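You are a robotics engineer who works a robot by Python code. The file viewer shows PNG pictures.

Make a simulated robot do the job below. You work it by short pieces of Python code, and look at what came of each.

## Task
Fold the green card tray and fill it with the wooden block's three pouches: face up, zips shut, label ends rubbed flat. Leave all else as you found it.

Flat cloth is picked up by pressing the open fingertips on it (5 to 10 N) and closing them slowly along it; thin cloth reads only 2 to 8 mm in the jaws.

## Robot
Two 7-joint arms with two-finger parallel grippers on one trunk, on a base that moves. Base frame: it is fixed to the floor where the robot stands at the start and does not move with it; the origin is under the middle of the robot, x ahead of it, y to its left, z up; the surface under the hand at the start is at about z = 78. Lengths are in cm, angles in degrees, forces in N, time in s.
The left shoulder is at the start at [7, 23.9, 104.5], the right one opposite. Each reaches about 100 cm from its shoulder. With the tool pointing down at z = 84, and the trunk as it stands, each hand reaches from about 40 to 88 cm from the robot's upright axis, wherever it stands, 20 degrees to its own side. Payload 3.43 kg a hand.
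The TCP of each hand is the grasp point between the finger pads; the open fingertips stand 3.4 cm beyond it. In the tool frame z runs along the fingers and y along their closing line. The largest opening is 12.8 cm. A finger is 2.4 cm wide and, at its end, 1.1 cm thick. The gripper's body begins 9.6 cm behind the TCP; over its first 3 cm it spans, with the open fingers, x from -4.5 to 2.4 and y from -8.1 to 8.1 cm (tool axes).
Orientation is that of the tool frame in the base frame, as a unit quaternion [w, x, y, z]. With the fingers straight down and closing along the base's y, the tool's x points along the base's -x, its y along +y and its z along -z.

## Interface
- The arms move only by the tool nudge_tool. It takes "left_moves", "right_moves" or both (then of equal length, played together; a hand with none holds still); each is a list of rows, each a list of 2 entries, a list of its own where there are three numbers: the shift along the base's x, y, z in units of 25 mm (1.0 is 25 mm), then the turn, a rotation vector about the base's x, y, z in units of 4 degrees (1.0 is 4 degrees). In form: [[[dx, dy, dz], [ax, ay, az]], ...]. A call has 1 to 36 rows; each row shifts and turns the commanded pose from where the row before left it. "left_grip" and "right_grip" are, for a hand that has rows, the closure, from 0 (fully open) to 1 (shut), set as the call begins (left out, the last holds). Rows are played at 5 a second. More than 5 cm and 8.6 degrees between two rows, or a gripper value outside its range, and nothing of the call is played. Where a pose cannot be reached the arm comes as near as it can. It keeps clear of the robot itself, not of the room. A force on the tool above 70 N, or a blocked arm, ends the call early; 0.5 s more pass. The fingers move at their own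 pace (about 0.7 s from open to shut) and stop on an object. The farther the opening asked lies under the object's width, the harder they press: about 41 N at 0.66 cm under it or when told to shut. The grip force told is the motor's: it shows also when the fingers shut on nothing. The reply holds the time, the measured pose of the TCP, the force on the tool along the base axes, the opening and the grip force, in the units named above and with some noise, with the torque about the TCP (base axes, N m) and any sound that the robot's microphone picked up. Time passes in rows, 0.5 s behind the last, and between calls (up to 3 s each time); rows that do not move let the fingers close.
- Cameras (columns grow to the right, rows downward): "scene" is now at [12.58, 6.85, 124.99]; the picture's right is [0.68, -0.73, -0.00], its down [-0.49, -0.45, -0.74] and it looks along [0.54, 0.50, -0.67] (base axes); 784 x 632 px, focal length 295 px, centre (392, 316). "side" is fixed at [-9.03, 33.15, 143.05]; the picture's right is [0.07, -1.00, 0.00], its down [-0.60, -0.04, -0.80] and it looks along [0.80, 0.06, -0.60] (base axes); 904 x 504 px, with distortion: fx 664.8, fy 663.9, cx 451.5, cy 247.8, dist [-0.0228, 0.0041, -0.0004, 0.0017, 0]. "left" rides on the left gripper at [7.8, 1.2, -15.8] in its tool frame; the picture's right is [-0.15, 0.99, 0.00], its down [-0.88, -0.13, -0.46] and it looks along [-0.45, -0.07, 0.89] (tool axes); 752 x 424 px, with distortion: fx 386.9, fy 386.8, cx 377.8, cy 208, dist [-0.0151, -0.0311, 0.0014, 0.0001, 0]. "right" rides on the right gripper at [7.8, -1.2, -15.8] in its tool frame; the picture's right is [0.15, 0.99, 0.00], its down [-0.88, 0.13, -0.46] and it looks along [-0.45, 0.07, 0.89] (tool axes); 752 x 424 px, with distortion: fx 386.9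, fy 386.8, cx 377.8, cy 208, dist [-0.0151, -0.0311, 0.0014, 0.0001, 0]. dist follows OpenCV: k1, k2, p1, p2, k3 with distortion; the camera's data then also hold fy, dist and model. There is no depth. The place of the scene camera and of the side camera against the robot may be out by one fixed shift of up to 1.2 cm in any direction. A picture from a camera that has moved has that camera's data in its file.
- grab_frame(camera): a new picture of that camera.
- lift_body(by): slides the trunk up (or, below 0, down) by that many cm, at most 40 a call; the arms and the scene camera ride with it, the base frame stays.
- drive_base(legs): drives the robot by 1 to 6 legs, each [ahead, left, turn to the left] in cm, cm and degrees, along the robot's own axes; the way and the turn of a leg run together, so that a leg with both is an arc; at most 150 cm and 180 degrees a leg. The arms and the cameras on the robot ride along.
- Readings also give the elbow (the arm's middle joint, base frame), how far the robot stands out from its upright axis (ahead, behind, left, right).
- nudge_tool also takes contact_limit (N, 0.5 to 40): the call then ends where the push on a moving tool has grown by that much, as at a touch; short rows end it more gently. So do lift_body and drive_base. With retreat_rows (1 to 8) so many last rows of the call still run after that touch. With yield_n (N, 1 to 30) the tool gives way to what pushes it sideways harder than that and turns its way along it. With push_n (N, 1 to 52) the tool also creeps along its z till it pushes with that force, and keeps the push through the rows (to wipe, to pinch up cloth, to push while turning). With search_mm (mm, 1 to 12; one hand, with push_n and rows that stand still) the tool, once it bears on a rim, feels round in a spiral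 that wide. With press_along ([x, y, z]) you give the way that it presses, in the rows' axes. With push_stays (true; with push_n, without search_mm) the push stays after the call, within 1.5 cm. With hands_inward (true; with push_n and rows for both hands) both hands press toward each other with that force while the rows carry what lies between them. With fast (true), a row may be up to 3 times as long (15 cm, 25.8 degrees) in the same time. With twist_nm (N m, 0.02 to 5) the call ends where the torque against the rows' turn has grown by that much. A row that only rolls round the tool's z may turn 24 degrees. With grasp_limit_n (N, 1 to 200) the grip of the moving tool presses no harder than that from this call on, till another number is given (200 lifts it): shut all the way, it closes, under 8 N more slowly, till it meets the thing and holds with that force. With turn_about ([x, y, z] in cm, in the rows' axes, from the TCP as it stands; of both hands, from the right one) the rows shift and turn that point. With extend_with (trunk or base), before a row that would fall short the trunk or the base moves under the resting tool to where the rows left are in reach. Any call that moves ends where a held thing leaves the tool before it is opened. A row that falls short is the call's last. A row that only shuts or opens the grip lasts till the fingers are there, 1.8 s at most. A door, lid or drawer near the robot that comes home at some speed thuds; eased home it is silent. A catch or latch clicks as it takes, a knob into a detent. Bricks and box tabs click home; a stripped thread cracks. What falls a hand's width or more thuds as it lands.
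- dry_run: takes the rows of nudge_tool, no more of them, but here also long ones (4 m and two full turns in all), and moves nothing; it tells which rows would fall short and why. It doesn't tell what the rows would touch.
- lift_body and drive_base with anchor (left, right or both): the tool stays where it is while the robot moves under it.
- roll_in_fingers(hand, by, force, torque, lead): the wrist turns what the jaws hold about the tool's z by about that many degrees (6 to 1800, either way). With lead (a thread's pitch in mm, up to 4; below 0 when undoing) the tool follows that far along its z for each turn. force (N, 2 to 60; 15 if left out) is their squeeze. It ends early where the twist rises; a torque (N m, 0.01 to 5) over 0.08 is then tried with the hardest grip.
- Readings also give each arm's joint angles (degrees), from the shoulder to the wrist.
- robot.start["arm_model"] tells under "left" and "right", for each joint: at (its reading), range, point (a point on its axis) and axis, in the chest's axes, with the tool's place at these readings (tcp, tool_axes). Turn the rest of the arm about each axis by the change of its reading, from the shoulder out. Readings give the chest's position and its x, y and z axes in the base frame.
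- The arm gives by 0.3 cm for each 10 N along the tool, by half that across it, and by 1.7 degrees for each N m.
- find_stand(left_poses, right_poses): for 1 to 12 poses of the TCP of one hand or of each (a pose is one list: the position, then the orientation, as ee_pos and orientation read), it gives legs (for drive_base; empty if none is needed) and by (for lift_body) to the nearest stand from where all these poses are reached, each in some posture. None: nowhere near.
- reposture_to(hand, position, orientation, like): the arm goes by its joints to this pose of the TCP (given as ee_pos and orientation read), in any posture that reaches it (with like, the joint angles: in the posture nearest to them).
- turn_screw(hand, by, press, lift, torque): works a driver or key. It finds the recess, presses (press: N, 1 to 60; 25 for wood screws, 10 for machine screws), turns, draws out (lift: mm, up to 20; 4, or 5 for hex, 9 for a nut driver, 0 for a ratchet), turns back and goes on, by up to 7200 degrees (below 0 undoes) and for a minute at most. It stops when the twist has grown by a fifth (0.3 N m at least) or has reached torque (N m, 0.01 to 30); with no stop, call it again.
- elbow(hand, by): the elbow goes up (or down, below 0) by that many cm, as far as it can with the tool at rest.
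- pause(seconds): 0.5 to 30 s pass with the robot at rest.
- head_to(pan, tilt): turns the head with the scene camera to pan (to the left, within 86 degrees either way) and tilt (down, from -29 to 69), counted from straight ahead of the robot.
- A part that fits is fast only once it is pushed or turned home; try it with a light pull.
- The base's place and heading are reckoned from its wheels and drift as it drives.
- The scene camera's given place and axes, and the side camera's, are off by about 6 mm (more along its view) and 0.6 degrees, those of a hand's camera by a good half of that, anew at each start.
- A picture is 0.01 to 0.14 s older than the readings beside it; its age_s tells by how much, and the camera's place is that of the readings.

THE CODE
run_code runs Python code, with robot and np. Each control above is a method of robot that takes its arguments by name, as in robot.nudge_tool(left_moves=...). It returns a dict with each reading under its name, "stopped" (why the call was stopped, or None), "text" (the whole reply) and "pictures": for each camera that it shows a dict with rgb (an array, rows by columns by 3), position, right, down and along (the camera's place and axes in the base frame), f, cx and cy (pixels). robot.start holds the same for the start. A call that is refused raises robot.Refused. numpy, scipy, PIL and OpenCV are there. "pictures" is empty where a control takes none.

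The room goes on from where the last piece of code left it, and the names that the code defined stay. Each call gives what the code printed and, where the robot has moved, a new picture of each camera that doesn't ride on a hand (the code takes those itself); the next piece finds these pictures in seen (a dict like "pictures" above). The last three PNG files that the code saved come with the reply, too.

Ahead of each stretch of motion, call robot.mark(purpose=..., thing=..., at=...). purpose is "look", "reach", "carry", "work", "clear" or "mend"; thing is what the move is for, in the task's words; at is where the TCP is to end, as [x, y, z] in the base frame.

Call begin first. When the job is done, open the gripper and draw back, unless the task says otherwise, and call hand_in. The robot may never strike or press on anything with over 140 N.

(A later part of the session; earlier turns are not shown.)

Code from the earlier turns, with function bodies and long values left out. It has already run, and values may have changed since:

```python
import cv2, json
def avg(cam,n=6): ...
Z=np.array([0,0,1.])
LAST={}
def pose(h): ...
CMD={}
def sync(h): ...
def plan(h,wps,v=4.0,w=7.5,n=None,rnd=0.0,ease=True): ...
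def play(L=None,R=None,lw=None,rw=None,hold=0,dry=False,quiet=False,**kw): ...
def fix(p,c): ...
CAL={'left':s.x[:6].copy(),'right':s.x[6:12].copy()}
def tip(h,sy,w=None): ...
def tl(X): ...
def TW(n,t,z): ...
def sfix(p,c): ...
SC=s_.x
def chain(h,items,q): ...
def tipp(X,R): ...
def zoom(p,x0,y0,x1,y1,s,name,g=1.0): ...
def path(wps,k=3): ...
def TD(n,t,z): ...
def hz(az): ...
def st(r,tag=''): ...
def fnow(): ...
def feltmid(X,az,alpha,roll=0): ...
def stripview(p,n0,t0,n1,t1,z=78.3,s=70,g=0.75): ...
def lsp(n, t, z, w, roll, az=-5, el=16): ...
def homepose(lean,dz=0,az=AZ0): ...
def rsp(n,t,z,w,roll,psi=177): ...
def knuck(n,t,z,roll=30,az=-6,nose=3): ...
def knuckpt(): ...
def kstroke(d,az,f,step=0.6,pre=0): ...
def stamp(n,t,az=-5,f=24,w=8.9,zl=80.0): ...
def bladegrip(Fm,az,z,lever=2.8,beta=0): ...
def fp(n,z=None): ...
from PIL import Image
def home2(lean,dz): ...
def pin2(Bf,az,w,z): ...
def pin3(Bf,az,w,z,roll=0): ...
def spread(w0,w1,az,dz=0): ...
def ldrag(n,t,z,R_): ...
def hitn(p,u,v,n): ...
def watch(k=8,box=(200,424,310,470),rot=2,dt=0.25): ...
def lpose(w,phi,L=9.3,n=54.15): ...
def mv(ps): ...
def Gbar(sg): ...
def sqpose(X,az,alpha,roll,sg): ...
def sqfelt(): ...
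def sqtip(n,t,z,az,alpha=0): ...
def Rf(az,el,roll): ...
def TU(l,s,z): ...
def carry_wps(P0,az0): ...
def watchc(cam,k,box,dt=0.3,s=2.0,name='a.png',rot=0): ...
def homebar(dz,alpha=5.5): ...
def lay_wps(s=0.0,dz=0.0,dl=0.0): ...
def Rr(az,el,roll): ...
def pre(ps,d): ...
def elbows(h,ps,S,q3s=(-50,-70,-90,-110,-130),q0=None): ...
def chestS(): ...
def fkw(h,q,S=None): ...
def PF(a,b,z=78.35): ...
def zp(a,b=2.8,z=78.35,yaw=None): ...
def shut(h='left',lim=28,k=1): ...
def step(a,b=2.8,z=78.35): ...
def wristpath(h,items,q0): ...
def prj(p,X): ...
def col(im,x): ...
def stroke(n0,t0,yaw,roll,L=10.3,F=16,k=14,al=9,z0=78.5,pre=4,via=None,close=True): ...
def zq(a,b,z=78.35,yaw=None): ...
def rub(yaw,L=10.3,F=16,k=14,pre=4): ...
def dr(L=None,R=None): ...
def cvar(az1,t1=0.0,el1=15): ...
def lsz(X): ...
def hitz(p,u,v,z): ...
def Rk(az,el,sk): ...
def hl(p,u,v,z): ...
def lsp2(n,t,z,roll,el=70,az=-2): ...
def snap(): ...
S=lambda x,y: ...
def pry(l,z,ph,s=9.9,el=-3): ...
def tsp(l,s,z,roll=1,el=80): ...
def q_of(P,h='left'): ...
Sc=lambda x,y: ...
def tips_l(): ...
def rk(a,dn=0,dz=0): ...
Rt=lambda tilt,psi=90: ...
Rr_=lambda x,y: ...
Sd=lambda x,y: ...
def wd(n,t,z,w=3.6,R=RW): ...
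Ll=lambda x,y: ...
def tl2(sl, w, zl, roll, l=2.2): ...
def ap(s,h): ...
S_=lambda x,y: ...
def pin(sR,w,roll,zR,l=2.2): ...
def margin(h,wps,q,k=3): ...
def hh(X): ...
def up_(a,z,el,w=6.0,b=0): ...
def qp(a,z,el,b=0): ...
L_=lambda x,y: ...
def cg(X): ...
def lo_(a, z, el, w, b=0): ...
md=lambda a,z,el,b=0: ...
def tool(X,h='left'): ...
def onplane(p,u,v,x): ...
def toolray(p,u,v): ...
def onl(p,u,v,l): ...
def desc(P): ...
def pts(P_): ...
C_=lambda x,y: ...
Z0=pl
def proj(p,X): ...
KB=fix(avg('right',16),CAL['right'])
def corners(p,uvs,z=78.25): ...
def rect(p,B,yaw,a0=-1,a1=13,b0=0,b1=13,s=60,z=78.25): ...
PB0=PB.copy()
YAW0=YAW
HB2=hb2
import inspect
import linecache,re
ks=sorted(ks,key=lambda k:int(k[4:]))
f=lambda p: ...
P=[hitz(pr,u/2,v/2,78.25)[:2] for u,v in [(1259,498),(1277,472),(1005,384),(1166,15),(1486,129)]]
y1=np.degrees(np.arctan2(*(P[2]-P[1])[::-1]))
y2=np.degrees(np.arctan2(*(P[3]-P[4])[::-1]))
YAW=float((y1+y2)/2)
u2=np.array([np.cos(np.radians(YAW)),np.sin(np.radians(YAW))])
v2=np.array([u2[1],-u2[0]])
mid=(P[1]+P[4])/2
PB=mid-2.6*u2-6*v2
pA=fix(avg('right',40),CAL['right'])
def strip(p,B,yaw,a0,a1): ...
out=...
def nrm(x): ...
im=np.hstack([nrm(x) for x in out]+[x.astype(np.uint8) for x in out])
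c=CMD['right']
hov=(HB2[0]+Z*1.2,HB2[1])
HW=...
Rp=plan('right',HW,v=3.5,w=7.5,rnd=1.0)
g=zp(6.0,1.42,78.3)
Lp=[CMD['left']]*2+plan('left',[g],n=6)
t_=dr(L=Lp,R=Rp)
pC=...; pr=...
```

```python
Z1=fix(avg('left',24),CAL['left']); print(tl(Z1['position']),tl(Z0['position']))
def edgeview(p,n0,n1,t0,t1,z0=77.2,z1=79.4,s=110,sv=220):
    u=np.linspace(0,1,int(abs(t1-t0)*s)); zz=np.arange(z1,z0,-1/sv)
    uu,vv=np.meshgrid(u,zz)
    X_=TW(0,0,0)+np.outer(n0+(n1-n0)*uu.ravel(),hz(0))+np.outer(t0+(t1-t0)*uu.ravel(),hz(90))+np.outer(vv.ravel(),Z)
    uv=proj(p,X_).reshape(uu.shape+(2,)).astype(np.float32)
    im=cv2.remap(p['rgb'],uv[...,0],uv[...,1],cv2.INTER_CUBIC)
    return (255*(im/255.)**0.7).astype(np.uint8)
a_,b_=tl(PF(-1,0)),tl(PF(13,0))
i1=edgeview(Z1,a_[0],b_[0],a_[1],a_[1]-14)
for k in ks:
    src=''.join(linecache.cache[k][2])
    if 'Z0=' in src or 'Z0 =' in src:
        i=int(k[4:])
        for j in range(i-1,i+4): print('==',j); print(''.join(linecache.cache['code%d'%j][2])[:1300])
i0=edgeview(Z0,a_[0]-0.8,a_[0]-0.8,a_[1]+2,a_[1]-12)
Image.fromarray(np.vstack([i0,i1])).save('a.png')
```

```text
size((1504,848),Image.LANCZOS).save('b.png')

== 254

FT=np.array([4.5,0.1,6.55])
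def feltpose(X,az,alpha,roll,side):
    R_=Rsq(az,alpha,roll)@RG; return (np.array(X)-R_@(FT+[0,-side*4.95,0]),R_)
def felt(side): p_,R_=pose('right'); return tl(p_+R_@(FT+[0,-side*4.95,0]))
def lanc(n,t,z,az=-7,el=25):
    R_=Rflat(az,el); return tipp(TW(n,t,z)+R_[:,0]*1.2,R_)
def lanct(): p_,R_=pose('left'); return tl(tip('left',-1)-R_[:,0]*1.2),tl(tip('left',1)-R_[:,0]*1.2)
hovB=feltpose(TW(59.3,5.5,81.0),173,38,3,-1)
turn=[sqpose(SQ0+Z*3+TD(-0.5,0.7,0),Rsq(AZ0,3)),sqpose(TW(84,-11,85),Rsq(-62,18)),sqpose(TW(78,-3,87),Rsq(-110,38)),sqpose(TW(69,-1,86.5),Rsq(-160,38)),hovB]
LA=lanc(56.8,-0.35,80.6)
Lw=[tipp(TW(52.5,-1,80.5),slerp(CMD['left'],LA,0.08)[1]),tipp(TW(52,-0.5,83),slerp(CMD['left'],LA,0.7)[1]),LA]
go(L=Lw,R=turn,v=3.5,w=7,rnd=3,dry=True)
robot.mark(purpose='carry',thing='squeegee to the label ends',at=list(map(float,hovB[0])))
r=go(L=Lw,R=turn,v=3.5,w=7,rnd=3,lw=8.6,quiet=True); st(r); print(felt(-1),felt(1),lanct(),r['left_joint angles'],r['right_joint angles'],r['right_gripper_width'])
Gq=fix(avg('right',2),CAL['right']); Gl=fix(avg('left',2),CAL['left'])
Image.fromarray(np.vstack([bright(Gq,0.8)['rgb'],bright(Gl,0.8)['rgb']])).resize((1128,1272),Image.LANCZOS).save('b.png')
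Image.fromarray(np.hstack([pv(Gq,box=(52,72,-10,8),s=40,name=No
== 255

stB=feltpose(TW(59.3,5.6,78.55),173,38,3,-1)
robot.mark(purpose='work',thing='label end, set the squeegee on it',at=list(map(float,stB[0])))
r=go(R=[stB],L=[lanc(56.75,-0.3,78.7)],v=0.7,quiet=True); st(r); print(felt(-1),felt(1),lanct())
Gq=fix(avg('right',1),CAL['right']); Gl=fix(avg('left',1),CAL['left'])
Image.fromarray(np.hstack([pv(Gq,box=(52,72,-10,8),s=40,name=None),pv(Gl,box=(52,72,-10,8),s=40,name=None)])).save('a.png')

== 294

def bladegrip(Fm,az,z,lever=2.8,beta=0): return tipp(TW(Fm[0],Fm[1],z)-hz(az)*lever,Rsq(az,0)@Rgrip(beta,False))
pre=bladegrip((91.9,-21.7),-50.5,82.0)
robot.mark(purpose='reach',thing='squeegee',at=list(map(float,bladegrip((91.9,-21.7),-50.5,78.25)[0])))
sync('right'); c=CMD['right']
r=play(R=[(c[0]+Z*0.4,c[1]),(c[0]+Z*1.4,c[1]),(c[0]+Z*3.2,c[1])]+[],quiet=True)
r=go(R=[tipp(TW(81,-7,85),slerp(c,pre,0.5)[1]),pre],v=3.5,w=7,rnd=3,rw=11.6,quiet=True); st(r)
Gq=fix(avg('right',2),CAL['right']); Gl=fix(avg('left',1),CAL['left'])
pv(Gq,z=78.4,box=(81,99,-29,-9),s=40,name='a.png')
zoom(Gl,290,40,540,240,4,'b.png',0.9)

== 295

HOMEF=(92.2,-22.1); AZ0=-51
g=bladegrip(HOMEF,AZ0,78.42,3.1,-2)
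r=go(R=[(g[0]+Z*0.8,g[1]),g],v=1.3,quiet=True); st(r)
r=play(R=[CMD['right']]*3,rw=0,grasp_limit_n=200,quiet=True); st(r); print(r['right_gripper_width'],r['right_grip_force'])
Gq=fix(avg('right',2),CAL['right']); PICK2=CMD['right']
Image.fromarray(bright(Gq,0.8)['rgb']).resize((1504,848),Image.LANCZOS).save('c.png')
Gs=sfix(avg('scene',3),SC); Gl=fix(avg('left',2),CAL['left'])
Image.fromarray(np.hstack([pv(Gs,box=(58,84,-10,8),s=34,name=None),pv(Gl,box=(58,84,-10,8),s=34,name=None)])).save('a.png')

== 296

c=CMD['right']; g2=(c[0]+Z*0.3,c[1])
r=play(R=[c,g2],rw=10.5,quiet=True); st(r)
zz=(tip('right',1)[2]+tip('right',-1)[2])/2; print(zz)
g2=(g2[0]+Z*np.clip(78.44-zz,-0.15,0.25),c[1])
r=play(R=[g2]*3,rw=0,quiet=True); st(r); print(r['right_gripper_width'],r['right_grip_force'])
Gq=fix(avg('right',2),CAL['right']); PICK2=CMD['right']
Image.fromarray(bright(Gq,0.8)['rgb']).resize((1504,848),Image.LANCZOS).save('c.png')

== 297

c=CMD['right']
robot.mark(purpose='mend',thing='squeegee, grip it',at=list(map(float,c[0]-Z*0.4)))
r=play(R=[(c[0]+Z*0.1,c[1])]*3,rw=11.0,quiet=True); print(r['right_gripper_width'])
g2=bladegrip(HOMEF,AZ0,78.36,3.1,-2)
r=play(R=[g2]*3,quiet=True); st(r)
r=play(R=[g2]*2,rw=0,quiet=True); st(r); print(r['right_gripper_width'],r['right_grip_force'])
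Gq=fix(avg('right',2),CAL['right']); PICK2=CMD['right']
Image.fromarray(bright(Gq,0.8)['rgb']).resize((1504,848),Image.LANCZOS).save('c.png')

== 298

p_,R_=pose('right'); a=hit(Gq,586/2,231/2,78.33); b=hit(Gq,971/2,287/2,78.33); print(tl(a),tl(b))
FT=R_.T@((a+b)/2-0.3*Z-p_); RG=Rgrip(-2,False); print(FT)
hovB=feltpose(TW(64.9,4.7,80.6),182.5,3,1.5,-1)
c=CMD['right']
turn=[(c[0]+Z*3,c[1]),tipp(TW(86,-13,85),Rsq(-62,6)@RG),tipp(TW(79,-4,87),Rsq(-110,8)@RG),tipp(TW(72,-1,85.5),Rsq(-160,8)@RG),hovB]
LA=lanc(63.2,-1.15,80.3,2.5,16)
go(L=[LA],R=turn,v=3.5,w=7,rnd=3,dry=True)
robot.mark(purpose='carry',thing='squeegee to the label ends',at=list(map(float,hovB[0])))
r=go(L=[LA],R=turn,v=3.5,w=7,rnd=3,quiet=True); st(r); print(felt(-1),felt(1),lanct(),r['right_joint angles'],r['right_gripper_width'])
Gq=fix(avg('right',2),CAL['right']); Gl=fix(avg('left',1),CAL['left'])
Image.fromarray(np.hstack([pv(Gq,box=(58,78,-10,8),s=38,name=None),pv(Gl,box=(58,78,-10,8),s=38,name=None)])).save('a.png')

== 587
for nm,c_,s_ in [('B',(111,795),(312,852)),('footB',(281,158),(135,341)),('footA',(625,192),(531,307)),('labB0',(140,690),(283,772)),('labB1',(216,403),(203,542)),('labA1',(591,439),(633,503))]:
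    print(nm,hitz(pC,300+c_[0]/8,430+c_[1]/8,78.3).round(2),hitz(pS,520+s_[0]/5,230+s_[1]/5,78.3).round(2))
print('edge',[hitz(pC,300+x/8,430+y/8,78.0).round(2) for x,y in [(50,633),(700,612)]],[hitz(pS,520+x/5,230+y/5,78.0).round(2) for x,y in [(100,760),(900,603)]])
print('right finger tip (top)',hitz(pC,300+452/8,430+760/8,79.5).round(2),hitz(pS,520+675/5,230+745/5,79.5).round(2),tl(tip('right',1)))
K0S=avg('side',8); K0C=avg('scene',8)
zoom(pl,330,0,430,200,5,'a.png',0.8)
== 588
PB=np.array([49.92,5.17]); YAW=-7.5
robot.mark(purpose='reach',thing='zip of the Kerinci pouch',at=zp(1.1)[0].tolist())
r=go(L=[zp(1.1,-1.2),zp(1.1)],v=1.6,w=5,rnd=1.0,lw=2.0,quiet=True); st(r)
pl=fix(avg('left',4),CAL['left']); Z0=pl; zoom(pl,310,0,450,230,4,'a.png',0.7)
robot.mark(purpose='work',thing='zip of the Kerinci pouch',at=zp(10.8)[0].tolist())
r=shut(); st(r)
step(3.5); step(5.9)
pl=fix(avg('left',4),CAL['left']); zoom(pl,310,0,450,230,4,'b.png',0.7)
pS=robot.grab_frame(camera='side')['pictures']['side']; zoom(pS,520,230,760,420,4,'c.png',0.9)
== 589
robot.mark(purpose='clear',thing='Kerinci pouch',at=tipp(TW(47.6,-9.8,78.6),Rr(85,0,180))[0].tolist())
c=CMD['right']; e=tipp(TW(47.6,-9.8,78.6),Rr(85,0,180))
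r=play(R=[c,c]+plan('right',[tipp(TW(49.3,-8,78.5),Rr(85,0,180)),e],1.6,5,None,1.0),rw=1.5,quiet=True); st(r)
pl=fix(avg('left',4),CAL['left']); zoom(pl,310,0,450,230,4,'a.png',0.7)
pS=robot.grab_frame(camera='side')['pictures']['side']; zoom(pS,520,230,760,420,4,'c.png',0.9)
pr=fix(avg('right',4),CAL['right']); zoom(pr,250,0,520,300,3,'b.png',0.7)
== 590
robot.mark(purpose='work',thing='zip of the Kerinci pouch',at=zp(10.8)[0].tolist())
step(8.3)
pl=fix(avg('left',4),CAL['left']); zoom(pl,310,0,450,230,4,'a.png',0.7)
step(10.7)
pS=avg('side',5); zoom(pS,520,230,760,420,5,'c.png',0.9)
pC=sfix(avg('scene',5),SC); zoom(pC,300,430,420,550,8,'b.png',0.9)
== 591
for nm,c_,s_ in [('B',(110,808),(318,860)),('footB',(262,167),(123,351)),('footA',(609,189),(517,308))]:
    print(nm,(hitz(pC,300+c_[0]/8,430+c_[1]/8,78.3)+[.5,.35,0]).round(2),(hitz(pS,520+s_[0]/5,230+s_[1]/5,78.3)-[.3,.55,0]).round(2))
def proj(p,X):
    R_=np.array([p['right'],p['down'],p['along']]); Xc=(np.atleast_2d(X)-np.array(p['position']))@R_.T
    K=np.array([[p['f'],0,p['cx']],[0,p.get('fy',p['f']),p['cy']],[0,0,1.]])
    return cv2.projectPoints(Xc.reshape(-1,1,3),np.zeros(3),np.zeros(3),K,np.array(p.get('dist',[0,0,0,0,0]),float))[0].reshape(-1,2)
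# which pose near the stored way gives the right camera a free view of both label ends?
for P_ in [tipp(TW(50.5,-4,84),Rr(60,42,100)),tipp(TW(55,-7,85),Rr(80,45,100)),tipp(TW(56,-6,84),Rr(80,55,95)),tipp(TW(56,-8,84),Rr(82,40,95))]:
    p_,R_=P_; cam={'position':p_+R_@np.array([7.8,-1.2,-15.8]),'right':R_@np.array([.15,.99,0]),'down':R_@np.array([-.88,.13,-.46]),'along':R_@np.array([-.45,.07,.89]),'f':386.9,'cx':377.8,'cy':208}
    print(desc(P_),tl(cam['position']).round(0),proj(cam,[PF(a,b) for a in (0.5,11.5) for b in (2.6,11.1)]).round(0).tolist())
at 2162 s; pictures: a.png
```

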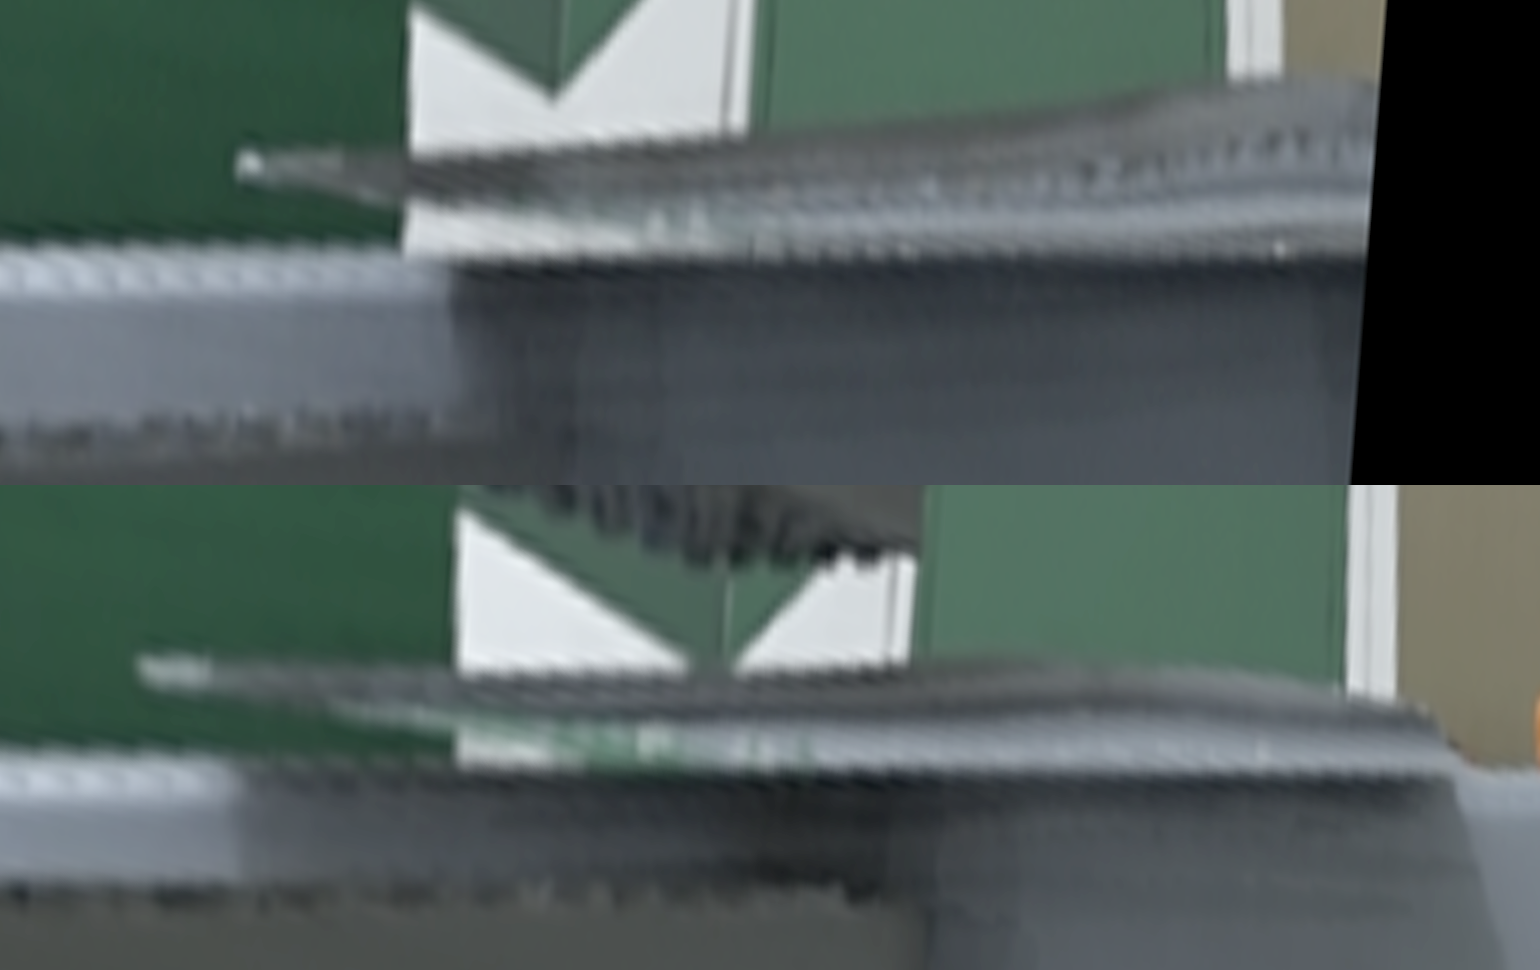

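```python
print(PB0,YAW0)
def ab(X,B,yaw):
    d=np.array(X)-TW(B[0],B[1],X[2]); return round(float(d@hz(yaw-90)),2),round(float(d@hz(yaw)),2)
for a in (1.1,3.5,5.9,8.3,10.7):
    X=TW(49.92,5.17,78.35)+hz(-7.5)*2.8+hz(-97.5)*a
    print(a,ab(X,PB0,YAW0))
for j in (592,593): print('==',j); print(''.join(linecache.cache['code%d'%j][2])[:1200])
Image.fromarray(rect(KB,PB0,YAW0,a0=-1,a1=14,b0=-3,b1=7,s=90)).save('a.png')
```

```text
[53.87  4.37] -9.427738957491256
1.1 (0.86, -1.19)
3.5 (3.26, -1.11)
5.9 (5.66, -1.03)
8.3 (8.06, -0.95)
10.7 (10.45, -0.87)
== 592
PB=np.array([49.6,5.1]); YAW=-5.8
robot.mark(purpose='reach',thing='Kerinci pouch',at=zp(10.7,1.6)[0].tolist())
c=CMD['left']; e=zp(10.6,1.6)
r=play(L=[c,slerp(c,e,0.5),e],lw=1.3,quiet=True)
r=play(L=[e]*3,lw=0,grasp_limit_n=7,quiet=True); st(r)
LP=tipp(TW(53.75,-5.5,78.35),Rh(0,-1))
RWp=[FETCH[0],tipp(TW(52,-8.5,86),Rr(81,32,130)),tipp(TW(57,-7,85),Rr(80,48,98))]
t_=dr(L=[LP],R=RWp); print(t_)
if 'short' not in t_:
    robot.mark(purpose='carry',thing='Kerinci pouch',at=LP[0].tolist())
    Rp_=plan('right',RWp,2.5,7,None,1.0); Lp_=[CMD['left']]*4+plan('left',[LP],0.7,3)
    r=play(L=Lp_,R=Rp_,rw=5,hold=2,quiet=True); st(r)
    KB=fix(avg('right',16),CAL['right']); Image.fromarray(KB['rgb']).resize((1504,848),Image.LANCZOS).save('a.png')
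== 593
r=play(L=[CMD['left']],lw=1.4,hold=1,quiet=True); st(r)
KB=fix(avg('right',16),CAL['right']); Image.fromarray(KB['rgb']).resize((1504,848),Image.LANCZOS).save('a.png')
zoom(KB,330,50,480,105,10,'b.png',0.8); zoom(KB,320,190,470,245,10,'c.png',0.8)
at 2162 s; pictures: a.png
```

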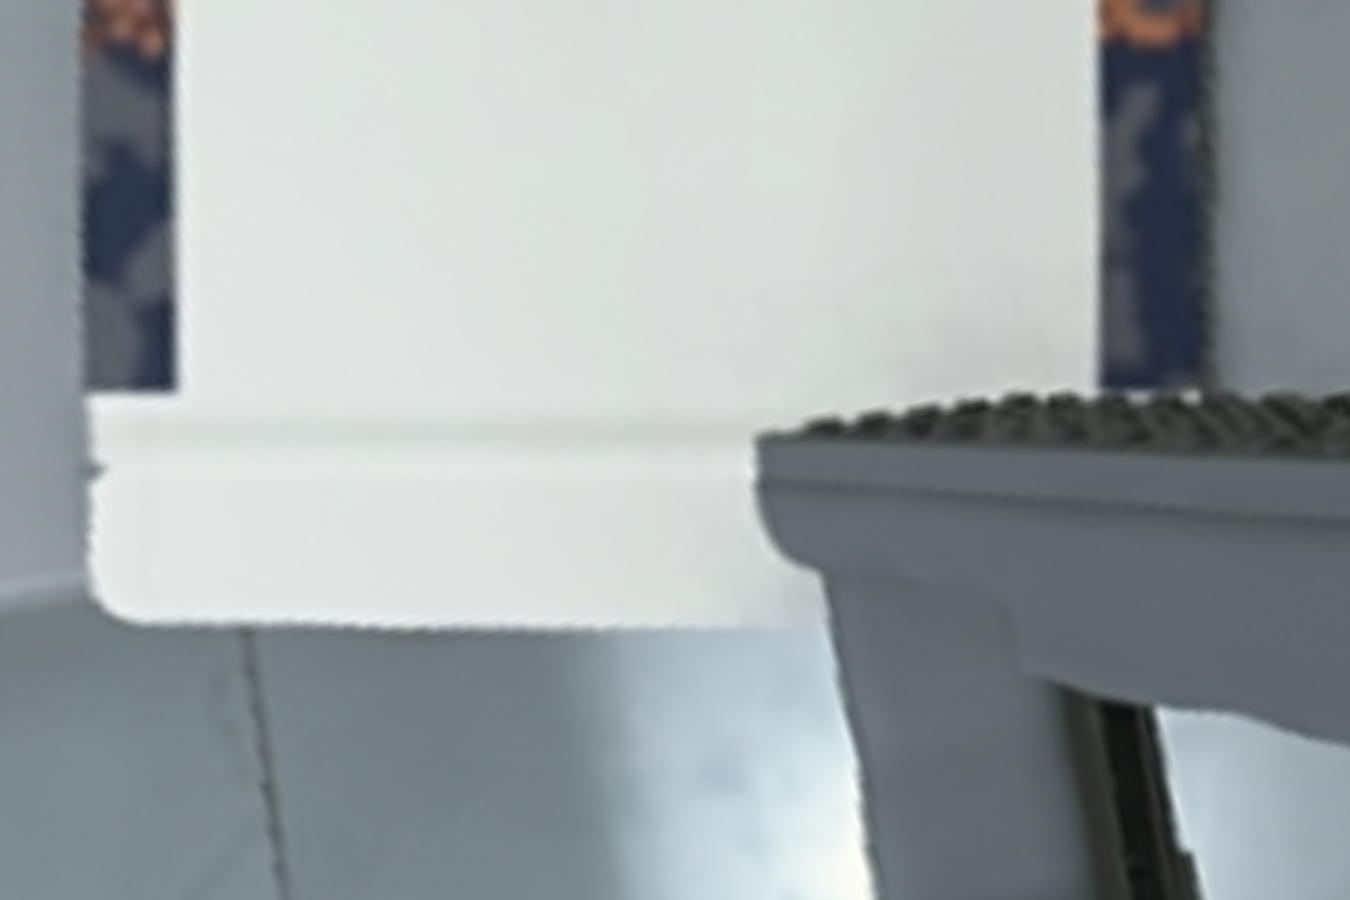

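```python
c=CMD['right']
r=play(R=[(c[0]-Z*d,c[1]) for d in (0.5,0.9,1.15,1.35,1.5)],contact_limit=3,quiet=True); st(r,'down')
c=CMD['right']; cl=CMD['left']; gl=(cl[0]+Z*0.17,cl[1])
robot.mark(purpose='clear',thing='squeegee',at=(c[0]+Z*15).tolist())
r=play(R=[c]*3,L=[gl]*3,rw=5,lw=0,grasp_limit_n=7,quiet=True); st(r,'open'); print(r['right_gripper_width'],tl(tip('left',0)))
if r['left_grip_force']<3 or r['left_gripper_width']>0.4:
    r=play(L=[gl]*2,lw=0,grasp_limit_n=7,quiet=True); st(r,'shut')
e=(gl[0]-hz(YAW)*2.95,gl[1])
up=(c[0]+Z*15+TD(-4,1,0),c[1])
Rp=plan('right',[(c[0]+Z*4,c[1]),up],v=2.6,w=6,rnd=1.0); Lp=plan('left',[e],n=len(Rp))
t_=dr(L=Lp,R=Rp); print(len(Rp),t_)
if r['left_gripper_width']<0.4 and 'short' not in t_:
    robot.mark(purpose='carry',thing='Kerinci pouch, draw it out over the table edge',at=e[0].tolist())
    r=play(L=Lp,R=Rp,quiet=True); st(r,'pull'); print(tl(tip('left',0)))
    r=play(L=[e],lw=1.6,quiet=True); st(r,'open')
pr,pl,pC,pS = snap()
zoom(pS,500,150,740,420,4,'a.png',0.9)
zoom(pl,250,0,500,300,4,'b.png',0.7)
zoom(pC,280,430,420,550,8,'c.png')
```

```text
down 2163.3 L w 1.61 g 0.0 F [ 0.16 -0.47 -0.1 ] | R F [-1.21  0.81  1.8 ] T [ 0.1  -0.07  0.06] [ 88.07 -15.4   78.84] [ 89.25 -17.38  78.82] stopped in row 5 (right hand): the force on the tool changed
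open 2164.7 L w 0.14 g 40.8 F [ 0.53  0.67 -0.9 ] | R F [-0.05 -0.82  0.4 ] T [-0.01  0.   -0.03] [ 87.27 -14.28  78.8 ] [ 89.84 -18.57  78.8 ] None
5.0 [53.78 -1.2  78.27]
8 every row is in reach
pull 2167.1 L w 0.18 g 7.7 F [-0.35 -0.1   0.9 ] | R F [ 0.13 -0.25  0.2 ] T [-0.01  0.01 -0.05] [ 83.39 -13.22  93.72] [ 85.95 -17.51  93.72] None
[50.89 -0.72 78.36]
open 2167.9 L w 1.6 g 0.0 F [ 1.14 -0.05  0.1 ] | R F [-0.5  -0.89 -0.2 ] T [ 0.   -0.03 -0.02] [ 83.35 -13.24  93.77] [ 85.92 -17.52  93.77] None
at 2168 s; pictures: scene, side, a.png, b.png, c.png
```

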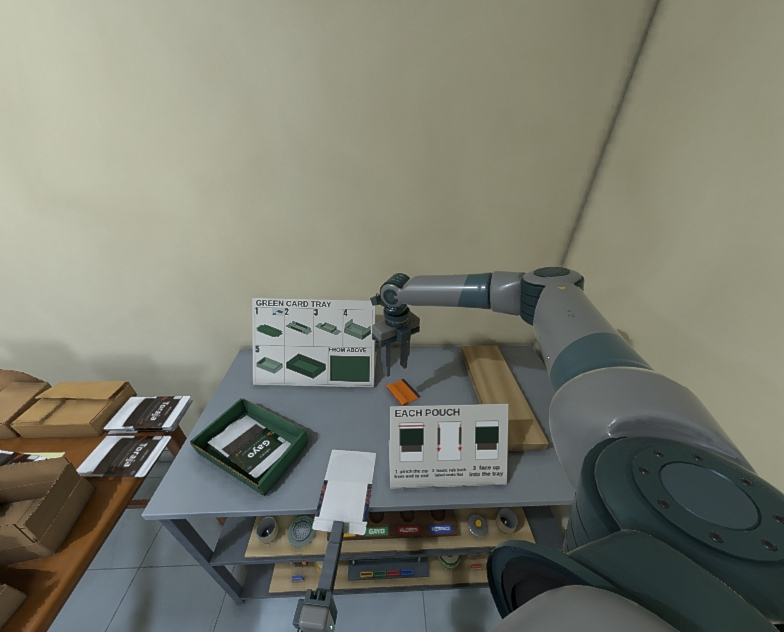

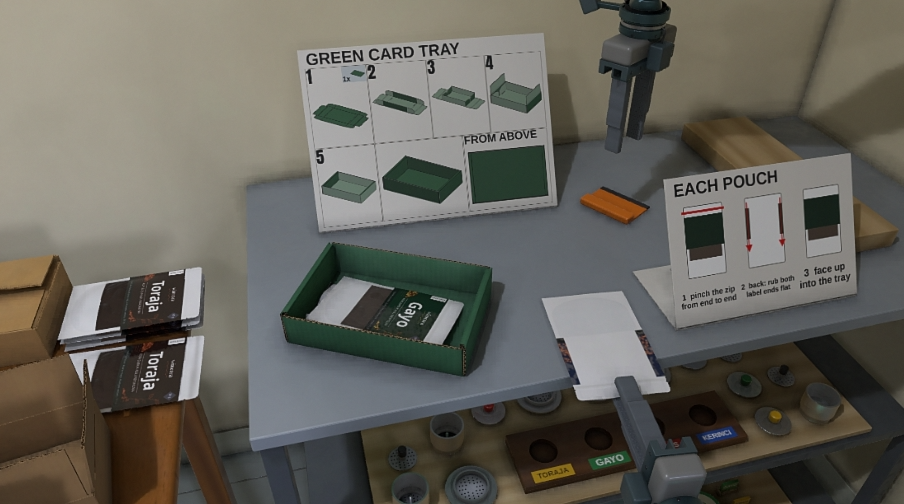

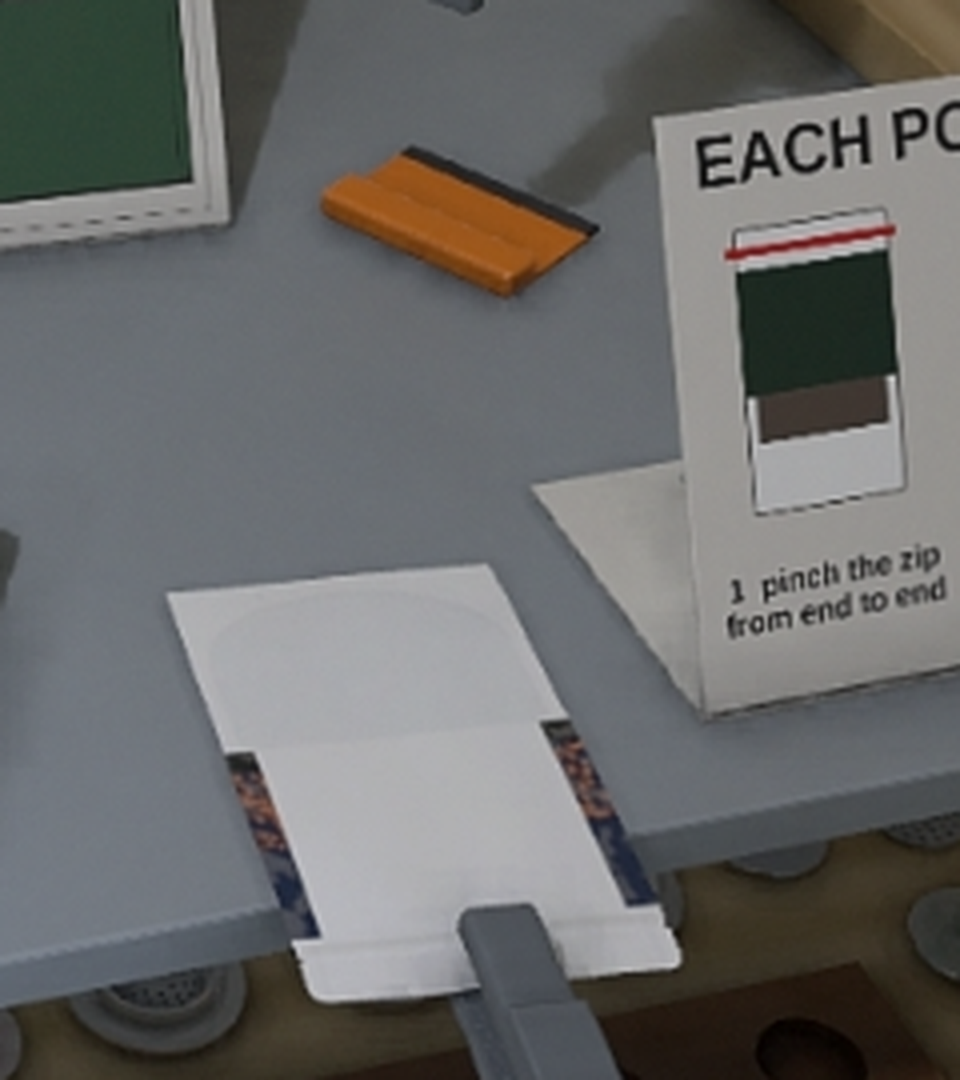

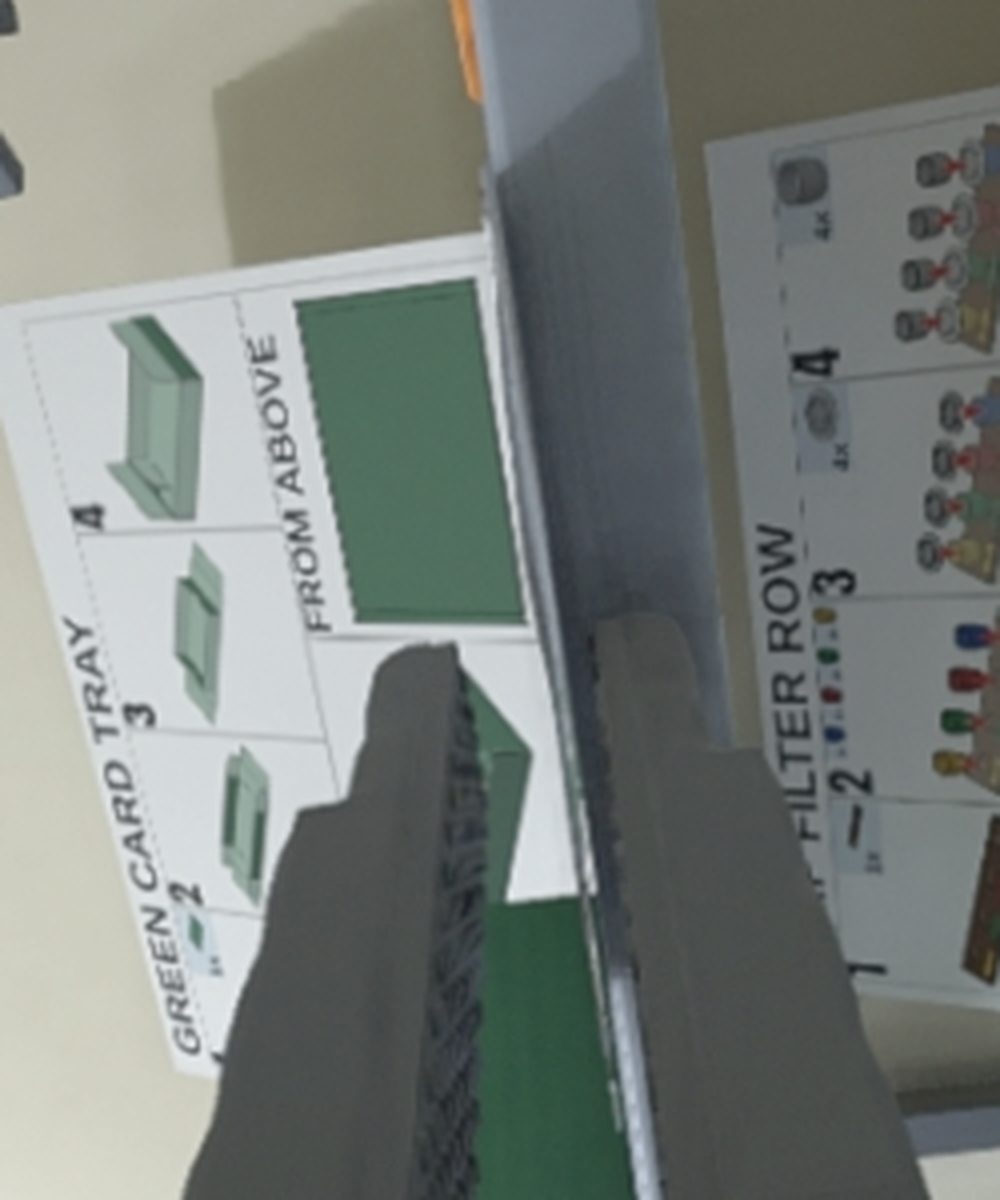

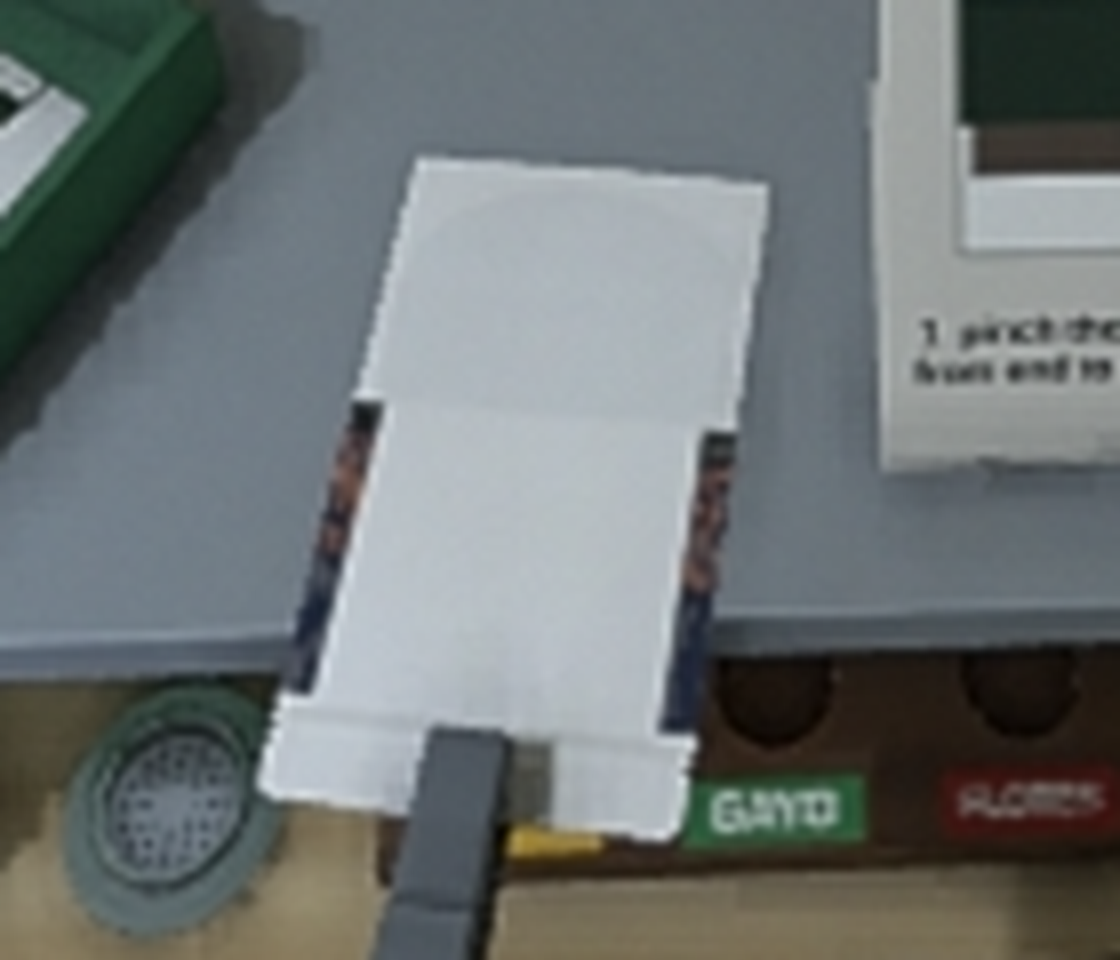

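```python
pC=sfix(avg('scene',6),SC); pS=avg('side',6)
sc_=lambda u,v,z=78.25: hitz(pC,280+u/8,430+v/8,z)[:2]+[.5,.35]
sd_=lambda u,v,z=78.25: hitz(pS,500+u/4,150+v/4,z)[:2]-[.3,.55]
for nm,c_,s_ in [('footB',(417,157),(167,594)),('footA',(769,184),(487,564)),('labB in',(313,693),(320,937)),('labA in',(662,729),(626,906)),('labB far',(382,403),(254,752)),('labA far',(703,432),(541,722))]:
    print(nm,sc_(*c_).round(2),sd_(*s_).round(2))
print('finger',sc_(470,730,80.2),sd_(497,906,80.2),tl(tip('left',-1)),tl(tip('left',1)))
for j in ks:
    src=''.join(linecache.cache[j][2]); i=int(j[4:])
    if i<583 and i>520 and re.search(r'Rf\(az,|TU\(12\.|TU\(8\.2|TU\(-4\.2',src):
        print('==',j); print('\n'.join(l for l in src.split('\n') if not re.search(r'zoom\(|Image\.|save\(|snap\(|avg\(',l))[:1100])
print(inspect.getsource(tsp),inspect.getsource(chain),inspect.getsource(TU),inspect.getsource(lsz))
```

```text
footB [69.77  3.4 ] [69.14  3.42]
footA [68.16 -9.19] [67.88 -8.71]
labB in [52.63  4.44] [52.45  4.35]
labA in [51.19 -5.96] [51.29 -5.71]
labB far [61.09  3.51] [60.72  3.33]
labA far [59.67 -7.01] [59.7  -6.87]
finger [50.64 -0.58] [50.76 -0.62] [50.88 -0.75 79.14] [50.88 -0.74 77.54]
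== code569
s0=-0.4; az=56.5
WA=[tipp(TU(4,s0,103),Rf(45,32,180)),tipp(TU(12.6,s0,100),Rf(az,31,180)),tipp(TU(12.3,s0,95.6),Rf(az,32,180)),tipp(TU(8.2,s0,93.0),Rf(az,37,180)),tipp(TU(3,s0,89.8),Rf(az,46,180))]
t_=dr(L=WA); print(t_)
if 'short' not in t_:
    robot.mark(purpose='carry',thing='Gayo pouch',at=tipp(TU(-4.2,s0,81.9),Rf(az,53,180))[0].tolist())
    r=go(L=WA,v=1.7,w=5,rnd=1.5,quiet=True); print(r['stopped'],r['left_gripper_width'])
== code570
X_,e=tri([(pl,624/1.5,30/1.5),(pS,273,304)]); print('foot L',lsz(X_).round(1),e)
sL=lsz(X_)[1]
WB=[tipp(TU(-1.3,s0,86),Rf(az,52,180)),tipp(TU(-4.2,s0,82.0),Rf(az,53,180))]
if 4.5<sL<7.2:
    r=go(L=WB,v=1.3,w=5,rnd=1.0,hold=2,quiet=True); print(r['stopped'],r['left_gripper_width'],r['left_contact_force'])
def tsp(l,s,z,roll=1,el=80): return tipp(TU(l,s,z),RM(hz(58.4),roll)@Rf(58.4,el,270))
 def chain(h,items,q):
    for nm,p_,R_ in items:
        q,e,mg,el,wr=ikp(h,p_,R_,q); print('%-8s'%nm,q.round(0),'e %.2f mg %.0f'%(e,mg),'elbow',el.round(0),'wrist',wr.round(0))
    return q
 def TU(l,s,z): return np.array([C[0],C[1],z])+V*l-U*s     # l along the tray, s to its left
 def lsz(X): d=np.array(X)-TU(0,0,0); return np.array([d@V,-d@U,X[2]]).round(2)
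at 2168 s; pictures: none, as the robot has not moved
```

```python
YAW=-7.1; u2=np.array([np.cos(np.radians(YAW)),np.sin(np.radians(YAW))]); v2=np.array([u2[1],-u2[0]])
PB=np.array([52.04,-0.87])-2.6*u2-6*v2
off=CMD['left'][0]-pose('left')[0]; print(off)
g=zp(6.0,4.15,78.35); print(tl(g[0]+g[1][:,2]*3.4))
robot.mark(purpose='reach',thing='Kerinci pouch',at=g[0].tolist())
r=play(L=plan('left',[g],n=4),lw=3.8,quiet=True); st(r,'in'); print(tl(tip('left',0)))
r=play(L=[g]*7,lw=0,grasp_limit_n=6,quiet=True); st(r,'shut')
qL=np.array(LAST['left_joint angles']); print(qL)
CW=[tipp(TW(53.3,-0.9,81.0),Rf(YAW,3,0)),tipp(TW(55,0.8,87.5),Rf(-8,15,0)),tipp(TW(57.5,5.5,98.5),Rf(-7,35,30)),tipp(TW(62,12,102),Rf(22,48,95)),tipp(TU(-5,0,105),Rf(25,26,180))]
az=59.3; s0=-0.4
WA=[tipp(TU(4,s0,103),Rf(45,32,180)),tipp(TU(12.6,s0,100),Rf(az,31,180)),tipp(TU(12.3,s0,95.6),Rf(az,32,180)),tipp(TU(8.2,s0,93.0),Rf(az,37,180)),tipp(TU(3,s0,89.8),Rf(az,46,180))]
WB=[tipp(TU(-1.3,s0,86),Rf(az,52,180)),tipp(TU(-4.2,s0,82.5),Rf(az,53,180))]
print(dr(L=CW+WA+WB)); chain('left',path([CMD['left']]+CW+WA+WB,1),qL)
pr,pl,pC,pS = snap()
zoom(pS,500,220,740,420,4,'a.png',0.9)
zoom(pC,280,430,420,550,8,'c.png')
```

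```text
[-0.11  0.04  0.14]
[53.58 -1.06 78.35]
in 2169.3 L w 3.81 g 0.0 F [-0.26  0.5   0.3 ] | R F [ 0.2  -0.69 -0.1 ] T [ 0.02 -0.02  0.  ] [ 83.34 -13.22  93.76] [ 85.92 -17.51  93.76] None
[53.54 -1.06 78.24]
shut 2173.1 L w 0.19 g 5.2 F [ 0.09  0.6  -0.1 ] | R F [-0.34 -0.41  0.6 ] T [-0.03 -0.01  0.01] [ 83.35 -13.24  93.76] [ 85.92 -17.52  93.76] None
[ -5.5   4.3 -50.3  79.7  27.2  19.6  62.4]
every row is in reach
0.1      [ -9.   4. -45.  89.  27.   8.  60.] e 0.00 mg 26 elbow [-5.  9. 91.] wrist [27.  2. 82.]
1.1      [-12.  -2. -37. 109.  10. -27.  71.] e 0.00 mg 20 elbow [-5.  5. 92.] wrist [29.  4. 94.]
2.1      [ 12.  -2. -43. 124.   3. -80.  66.] e 0.00 mg 19 elbow [10. 15. 93.] wrist [ 36.   8. 114.]
3.1      [ 69.   7. -88. 112.  28. -96.  81.] e 0.00 mg 18 elbow [ 30.  35. 119.] wrist [ 45.   5. 122.]
4.1      [  94.    5. -123.  107.   18.  -79.   31.] e 0.00 mg 23 elbow [ 33.  36. 135.] wrist [ 47.  11. 117.]
5.1      [  90.    0. -117.   85.   33.  -79.   25.] e 0.00 mg 22 elbow [ 35.  33. 133.] wrist [ 57.  13. 117.]
6.1      [  78.   -5. -104.   57.   26.  -80.   14.] e 0.00 mg 17 elbow [ 36.  29. 124.] wrist [ 66.  17. 114.]
7.1      [ 70.  -6. -97.  52.  18. -78.  11.] e 0.00 mg 16 elbow [ 35.  28. 120.] wrist [ 66.  17. 110.]
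8.1      [ 67.  -5. -93.  57.  18. -82.   9.] e 0.00 mg 17 elbow [ 35.  28. 118.] wrist [ 64.  14. 109.]
9.1      [ 65.  -5. -90.  60.  23. -84.   8.] e 0.00 mg 17 elbow [ 34.  27. 116.] wrist [ 63.  12. 109.]
10.1     [ 62.  -6. -90.  61.  26. -84.   9.] e 0.00 mg 16 elbow [ 34.  26. 115.] wrist [ 62.  10. 107.]
11.1     [ 59.  -7. -90.  60.  24. -84.  11.] e 0.00 mg 15 elbow [ 33.  25. 112.] wrist [ 61.   8. 104.]
at 2176 s; pictures: scene, side, a.png, c.png
```

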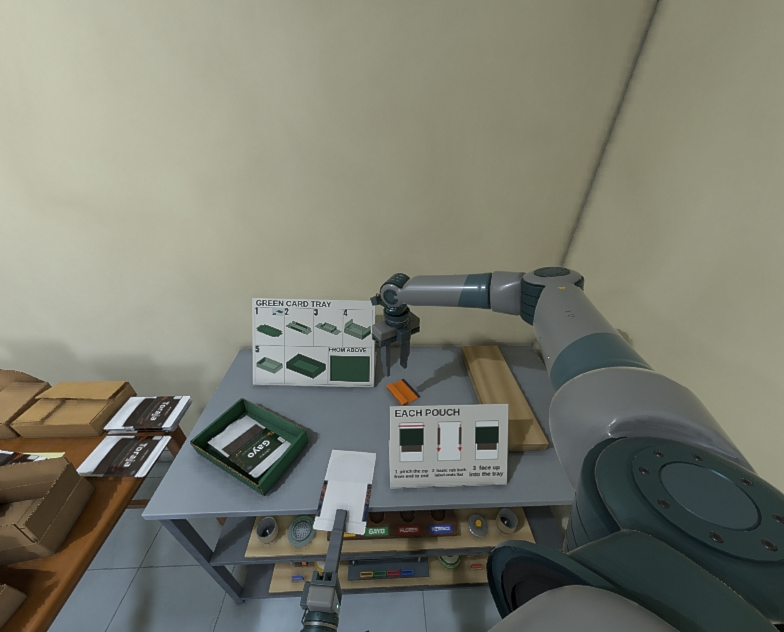

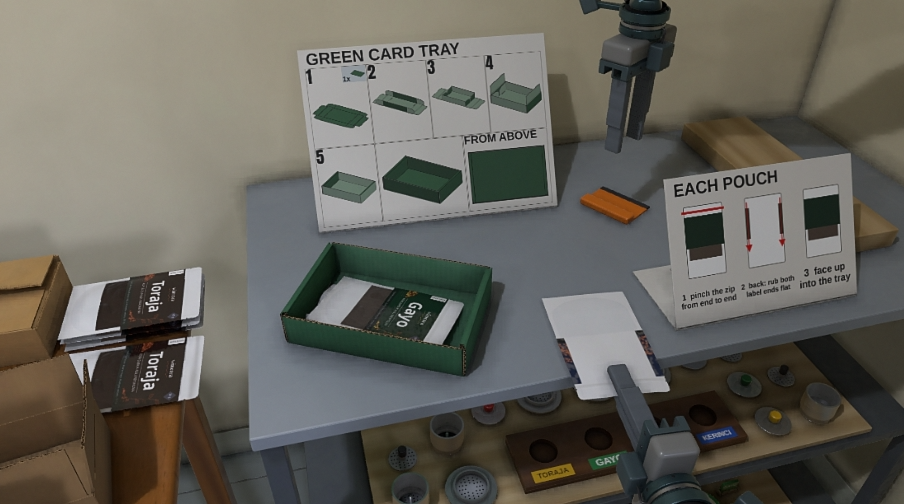

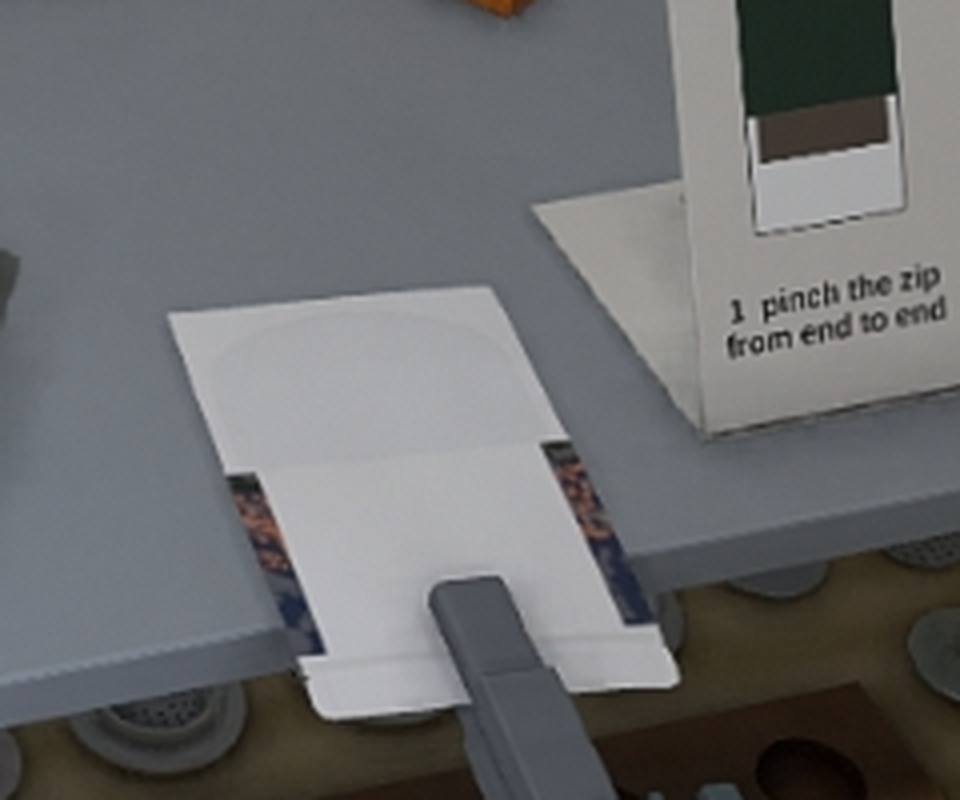

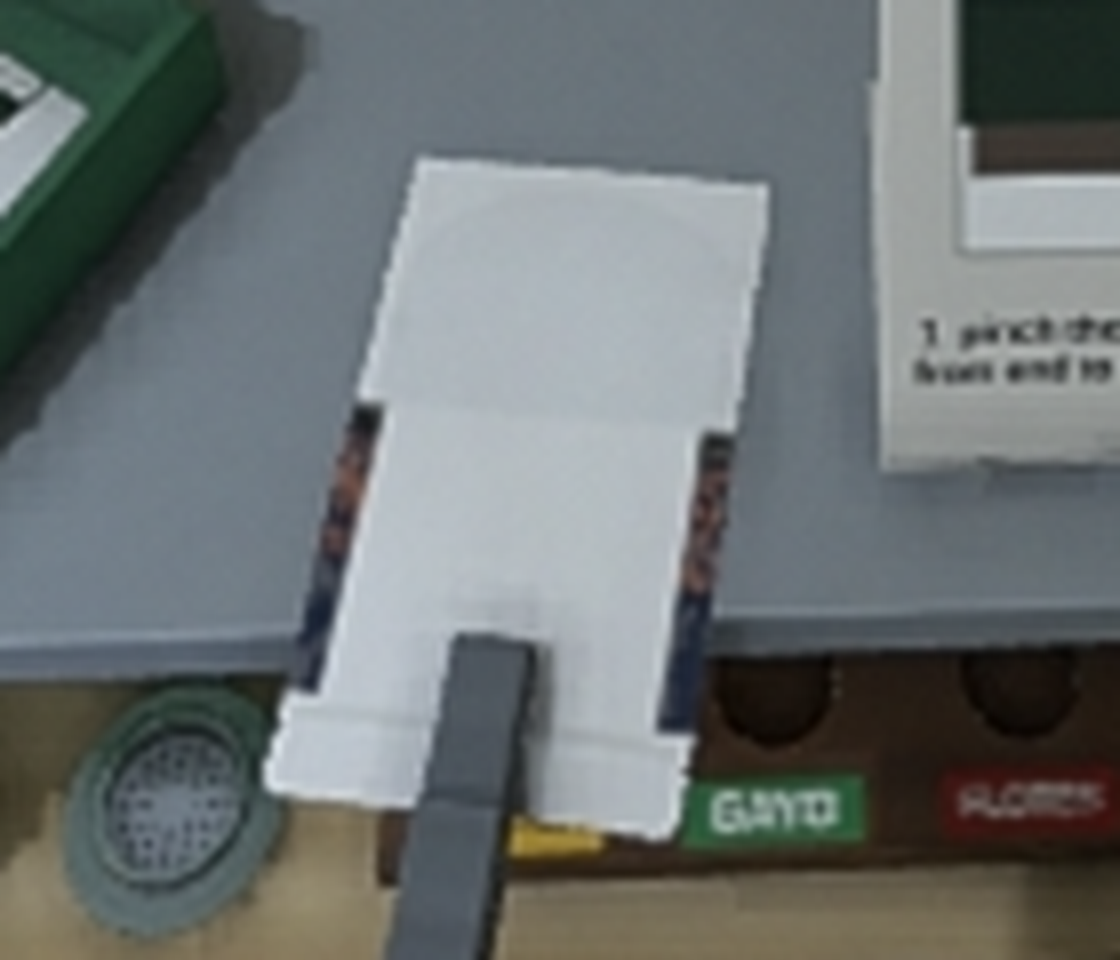

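```python
robot.mark(purpose='carry',thing='Kerinci pouch',at=CW[-1][0].tolist())
Lp=plan('left',CW,1.8,5.8,None,1.5); print(len(Lp))
if len(Lp)<=34: r=play(L=Lp,hold=2,quiet=True)
else:
    r=play(L=Lp[:12],quiet=True); r=play(L=Lp[12:],hold=2,quiet=True)
print(r['stopped'],r['left_gripper_width'],r['left_grip_force'],desc(pose('left')))
pr,pl,pC,pS = snap()
Image.fromarray(pl['rgb']).resize((1504,848),Image.LANCZOS).save('a.png')
zoom(pS,250,80,650,420,3,'b.png',0.9)
zoom(pC,170,330,400,520,5,'c.png')
```

```text
38
None 0.19 5.9 [ 68.92  21.28 104.72] az 25 el 26 rollf 180
at 2185 s; pictures: scene, side, a.png, b.png, c.png
```

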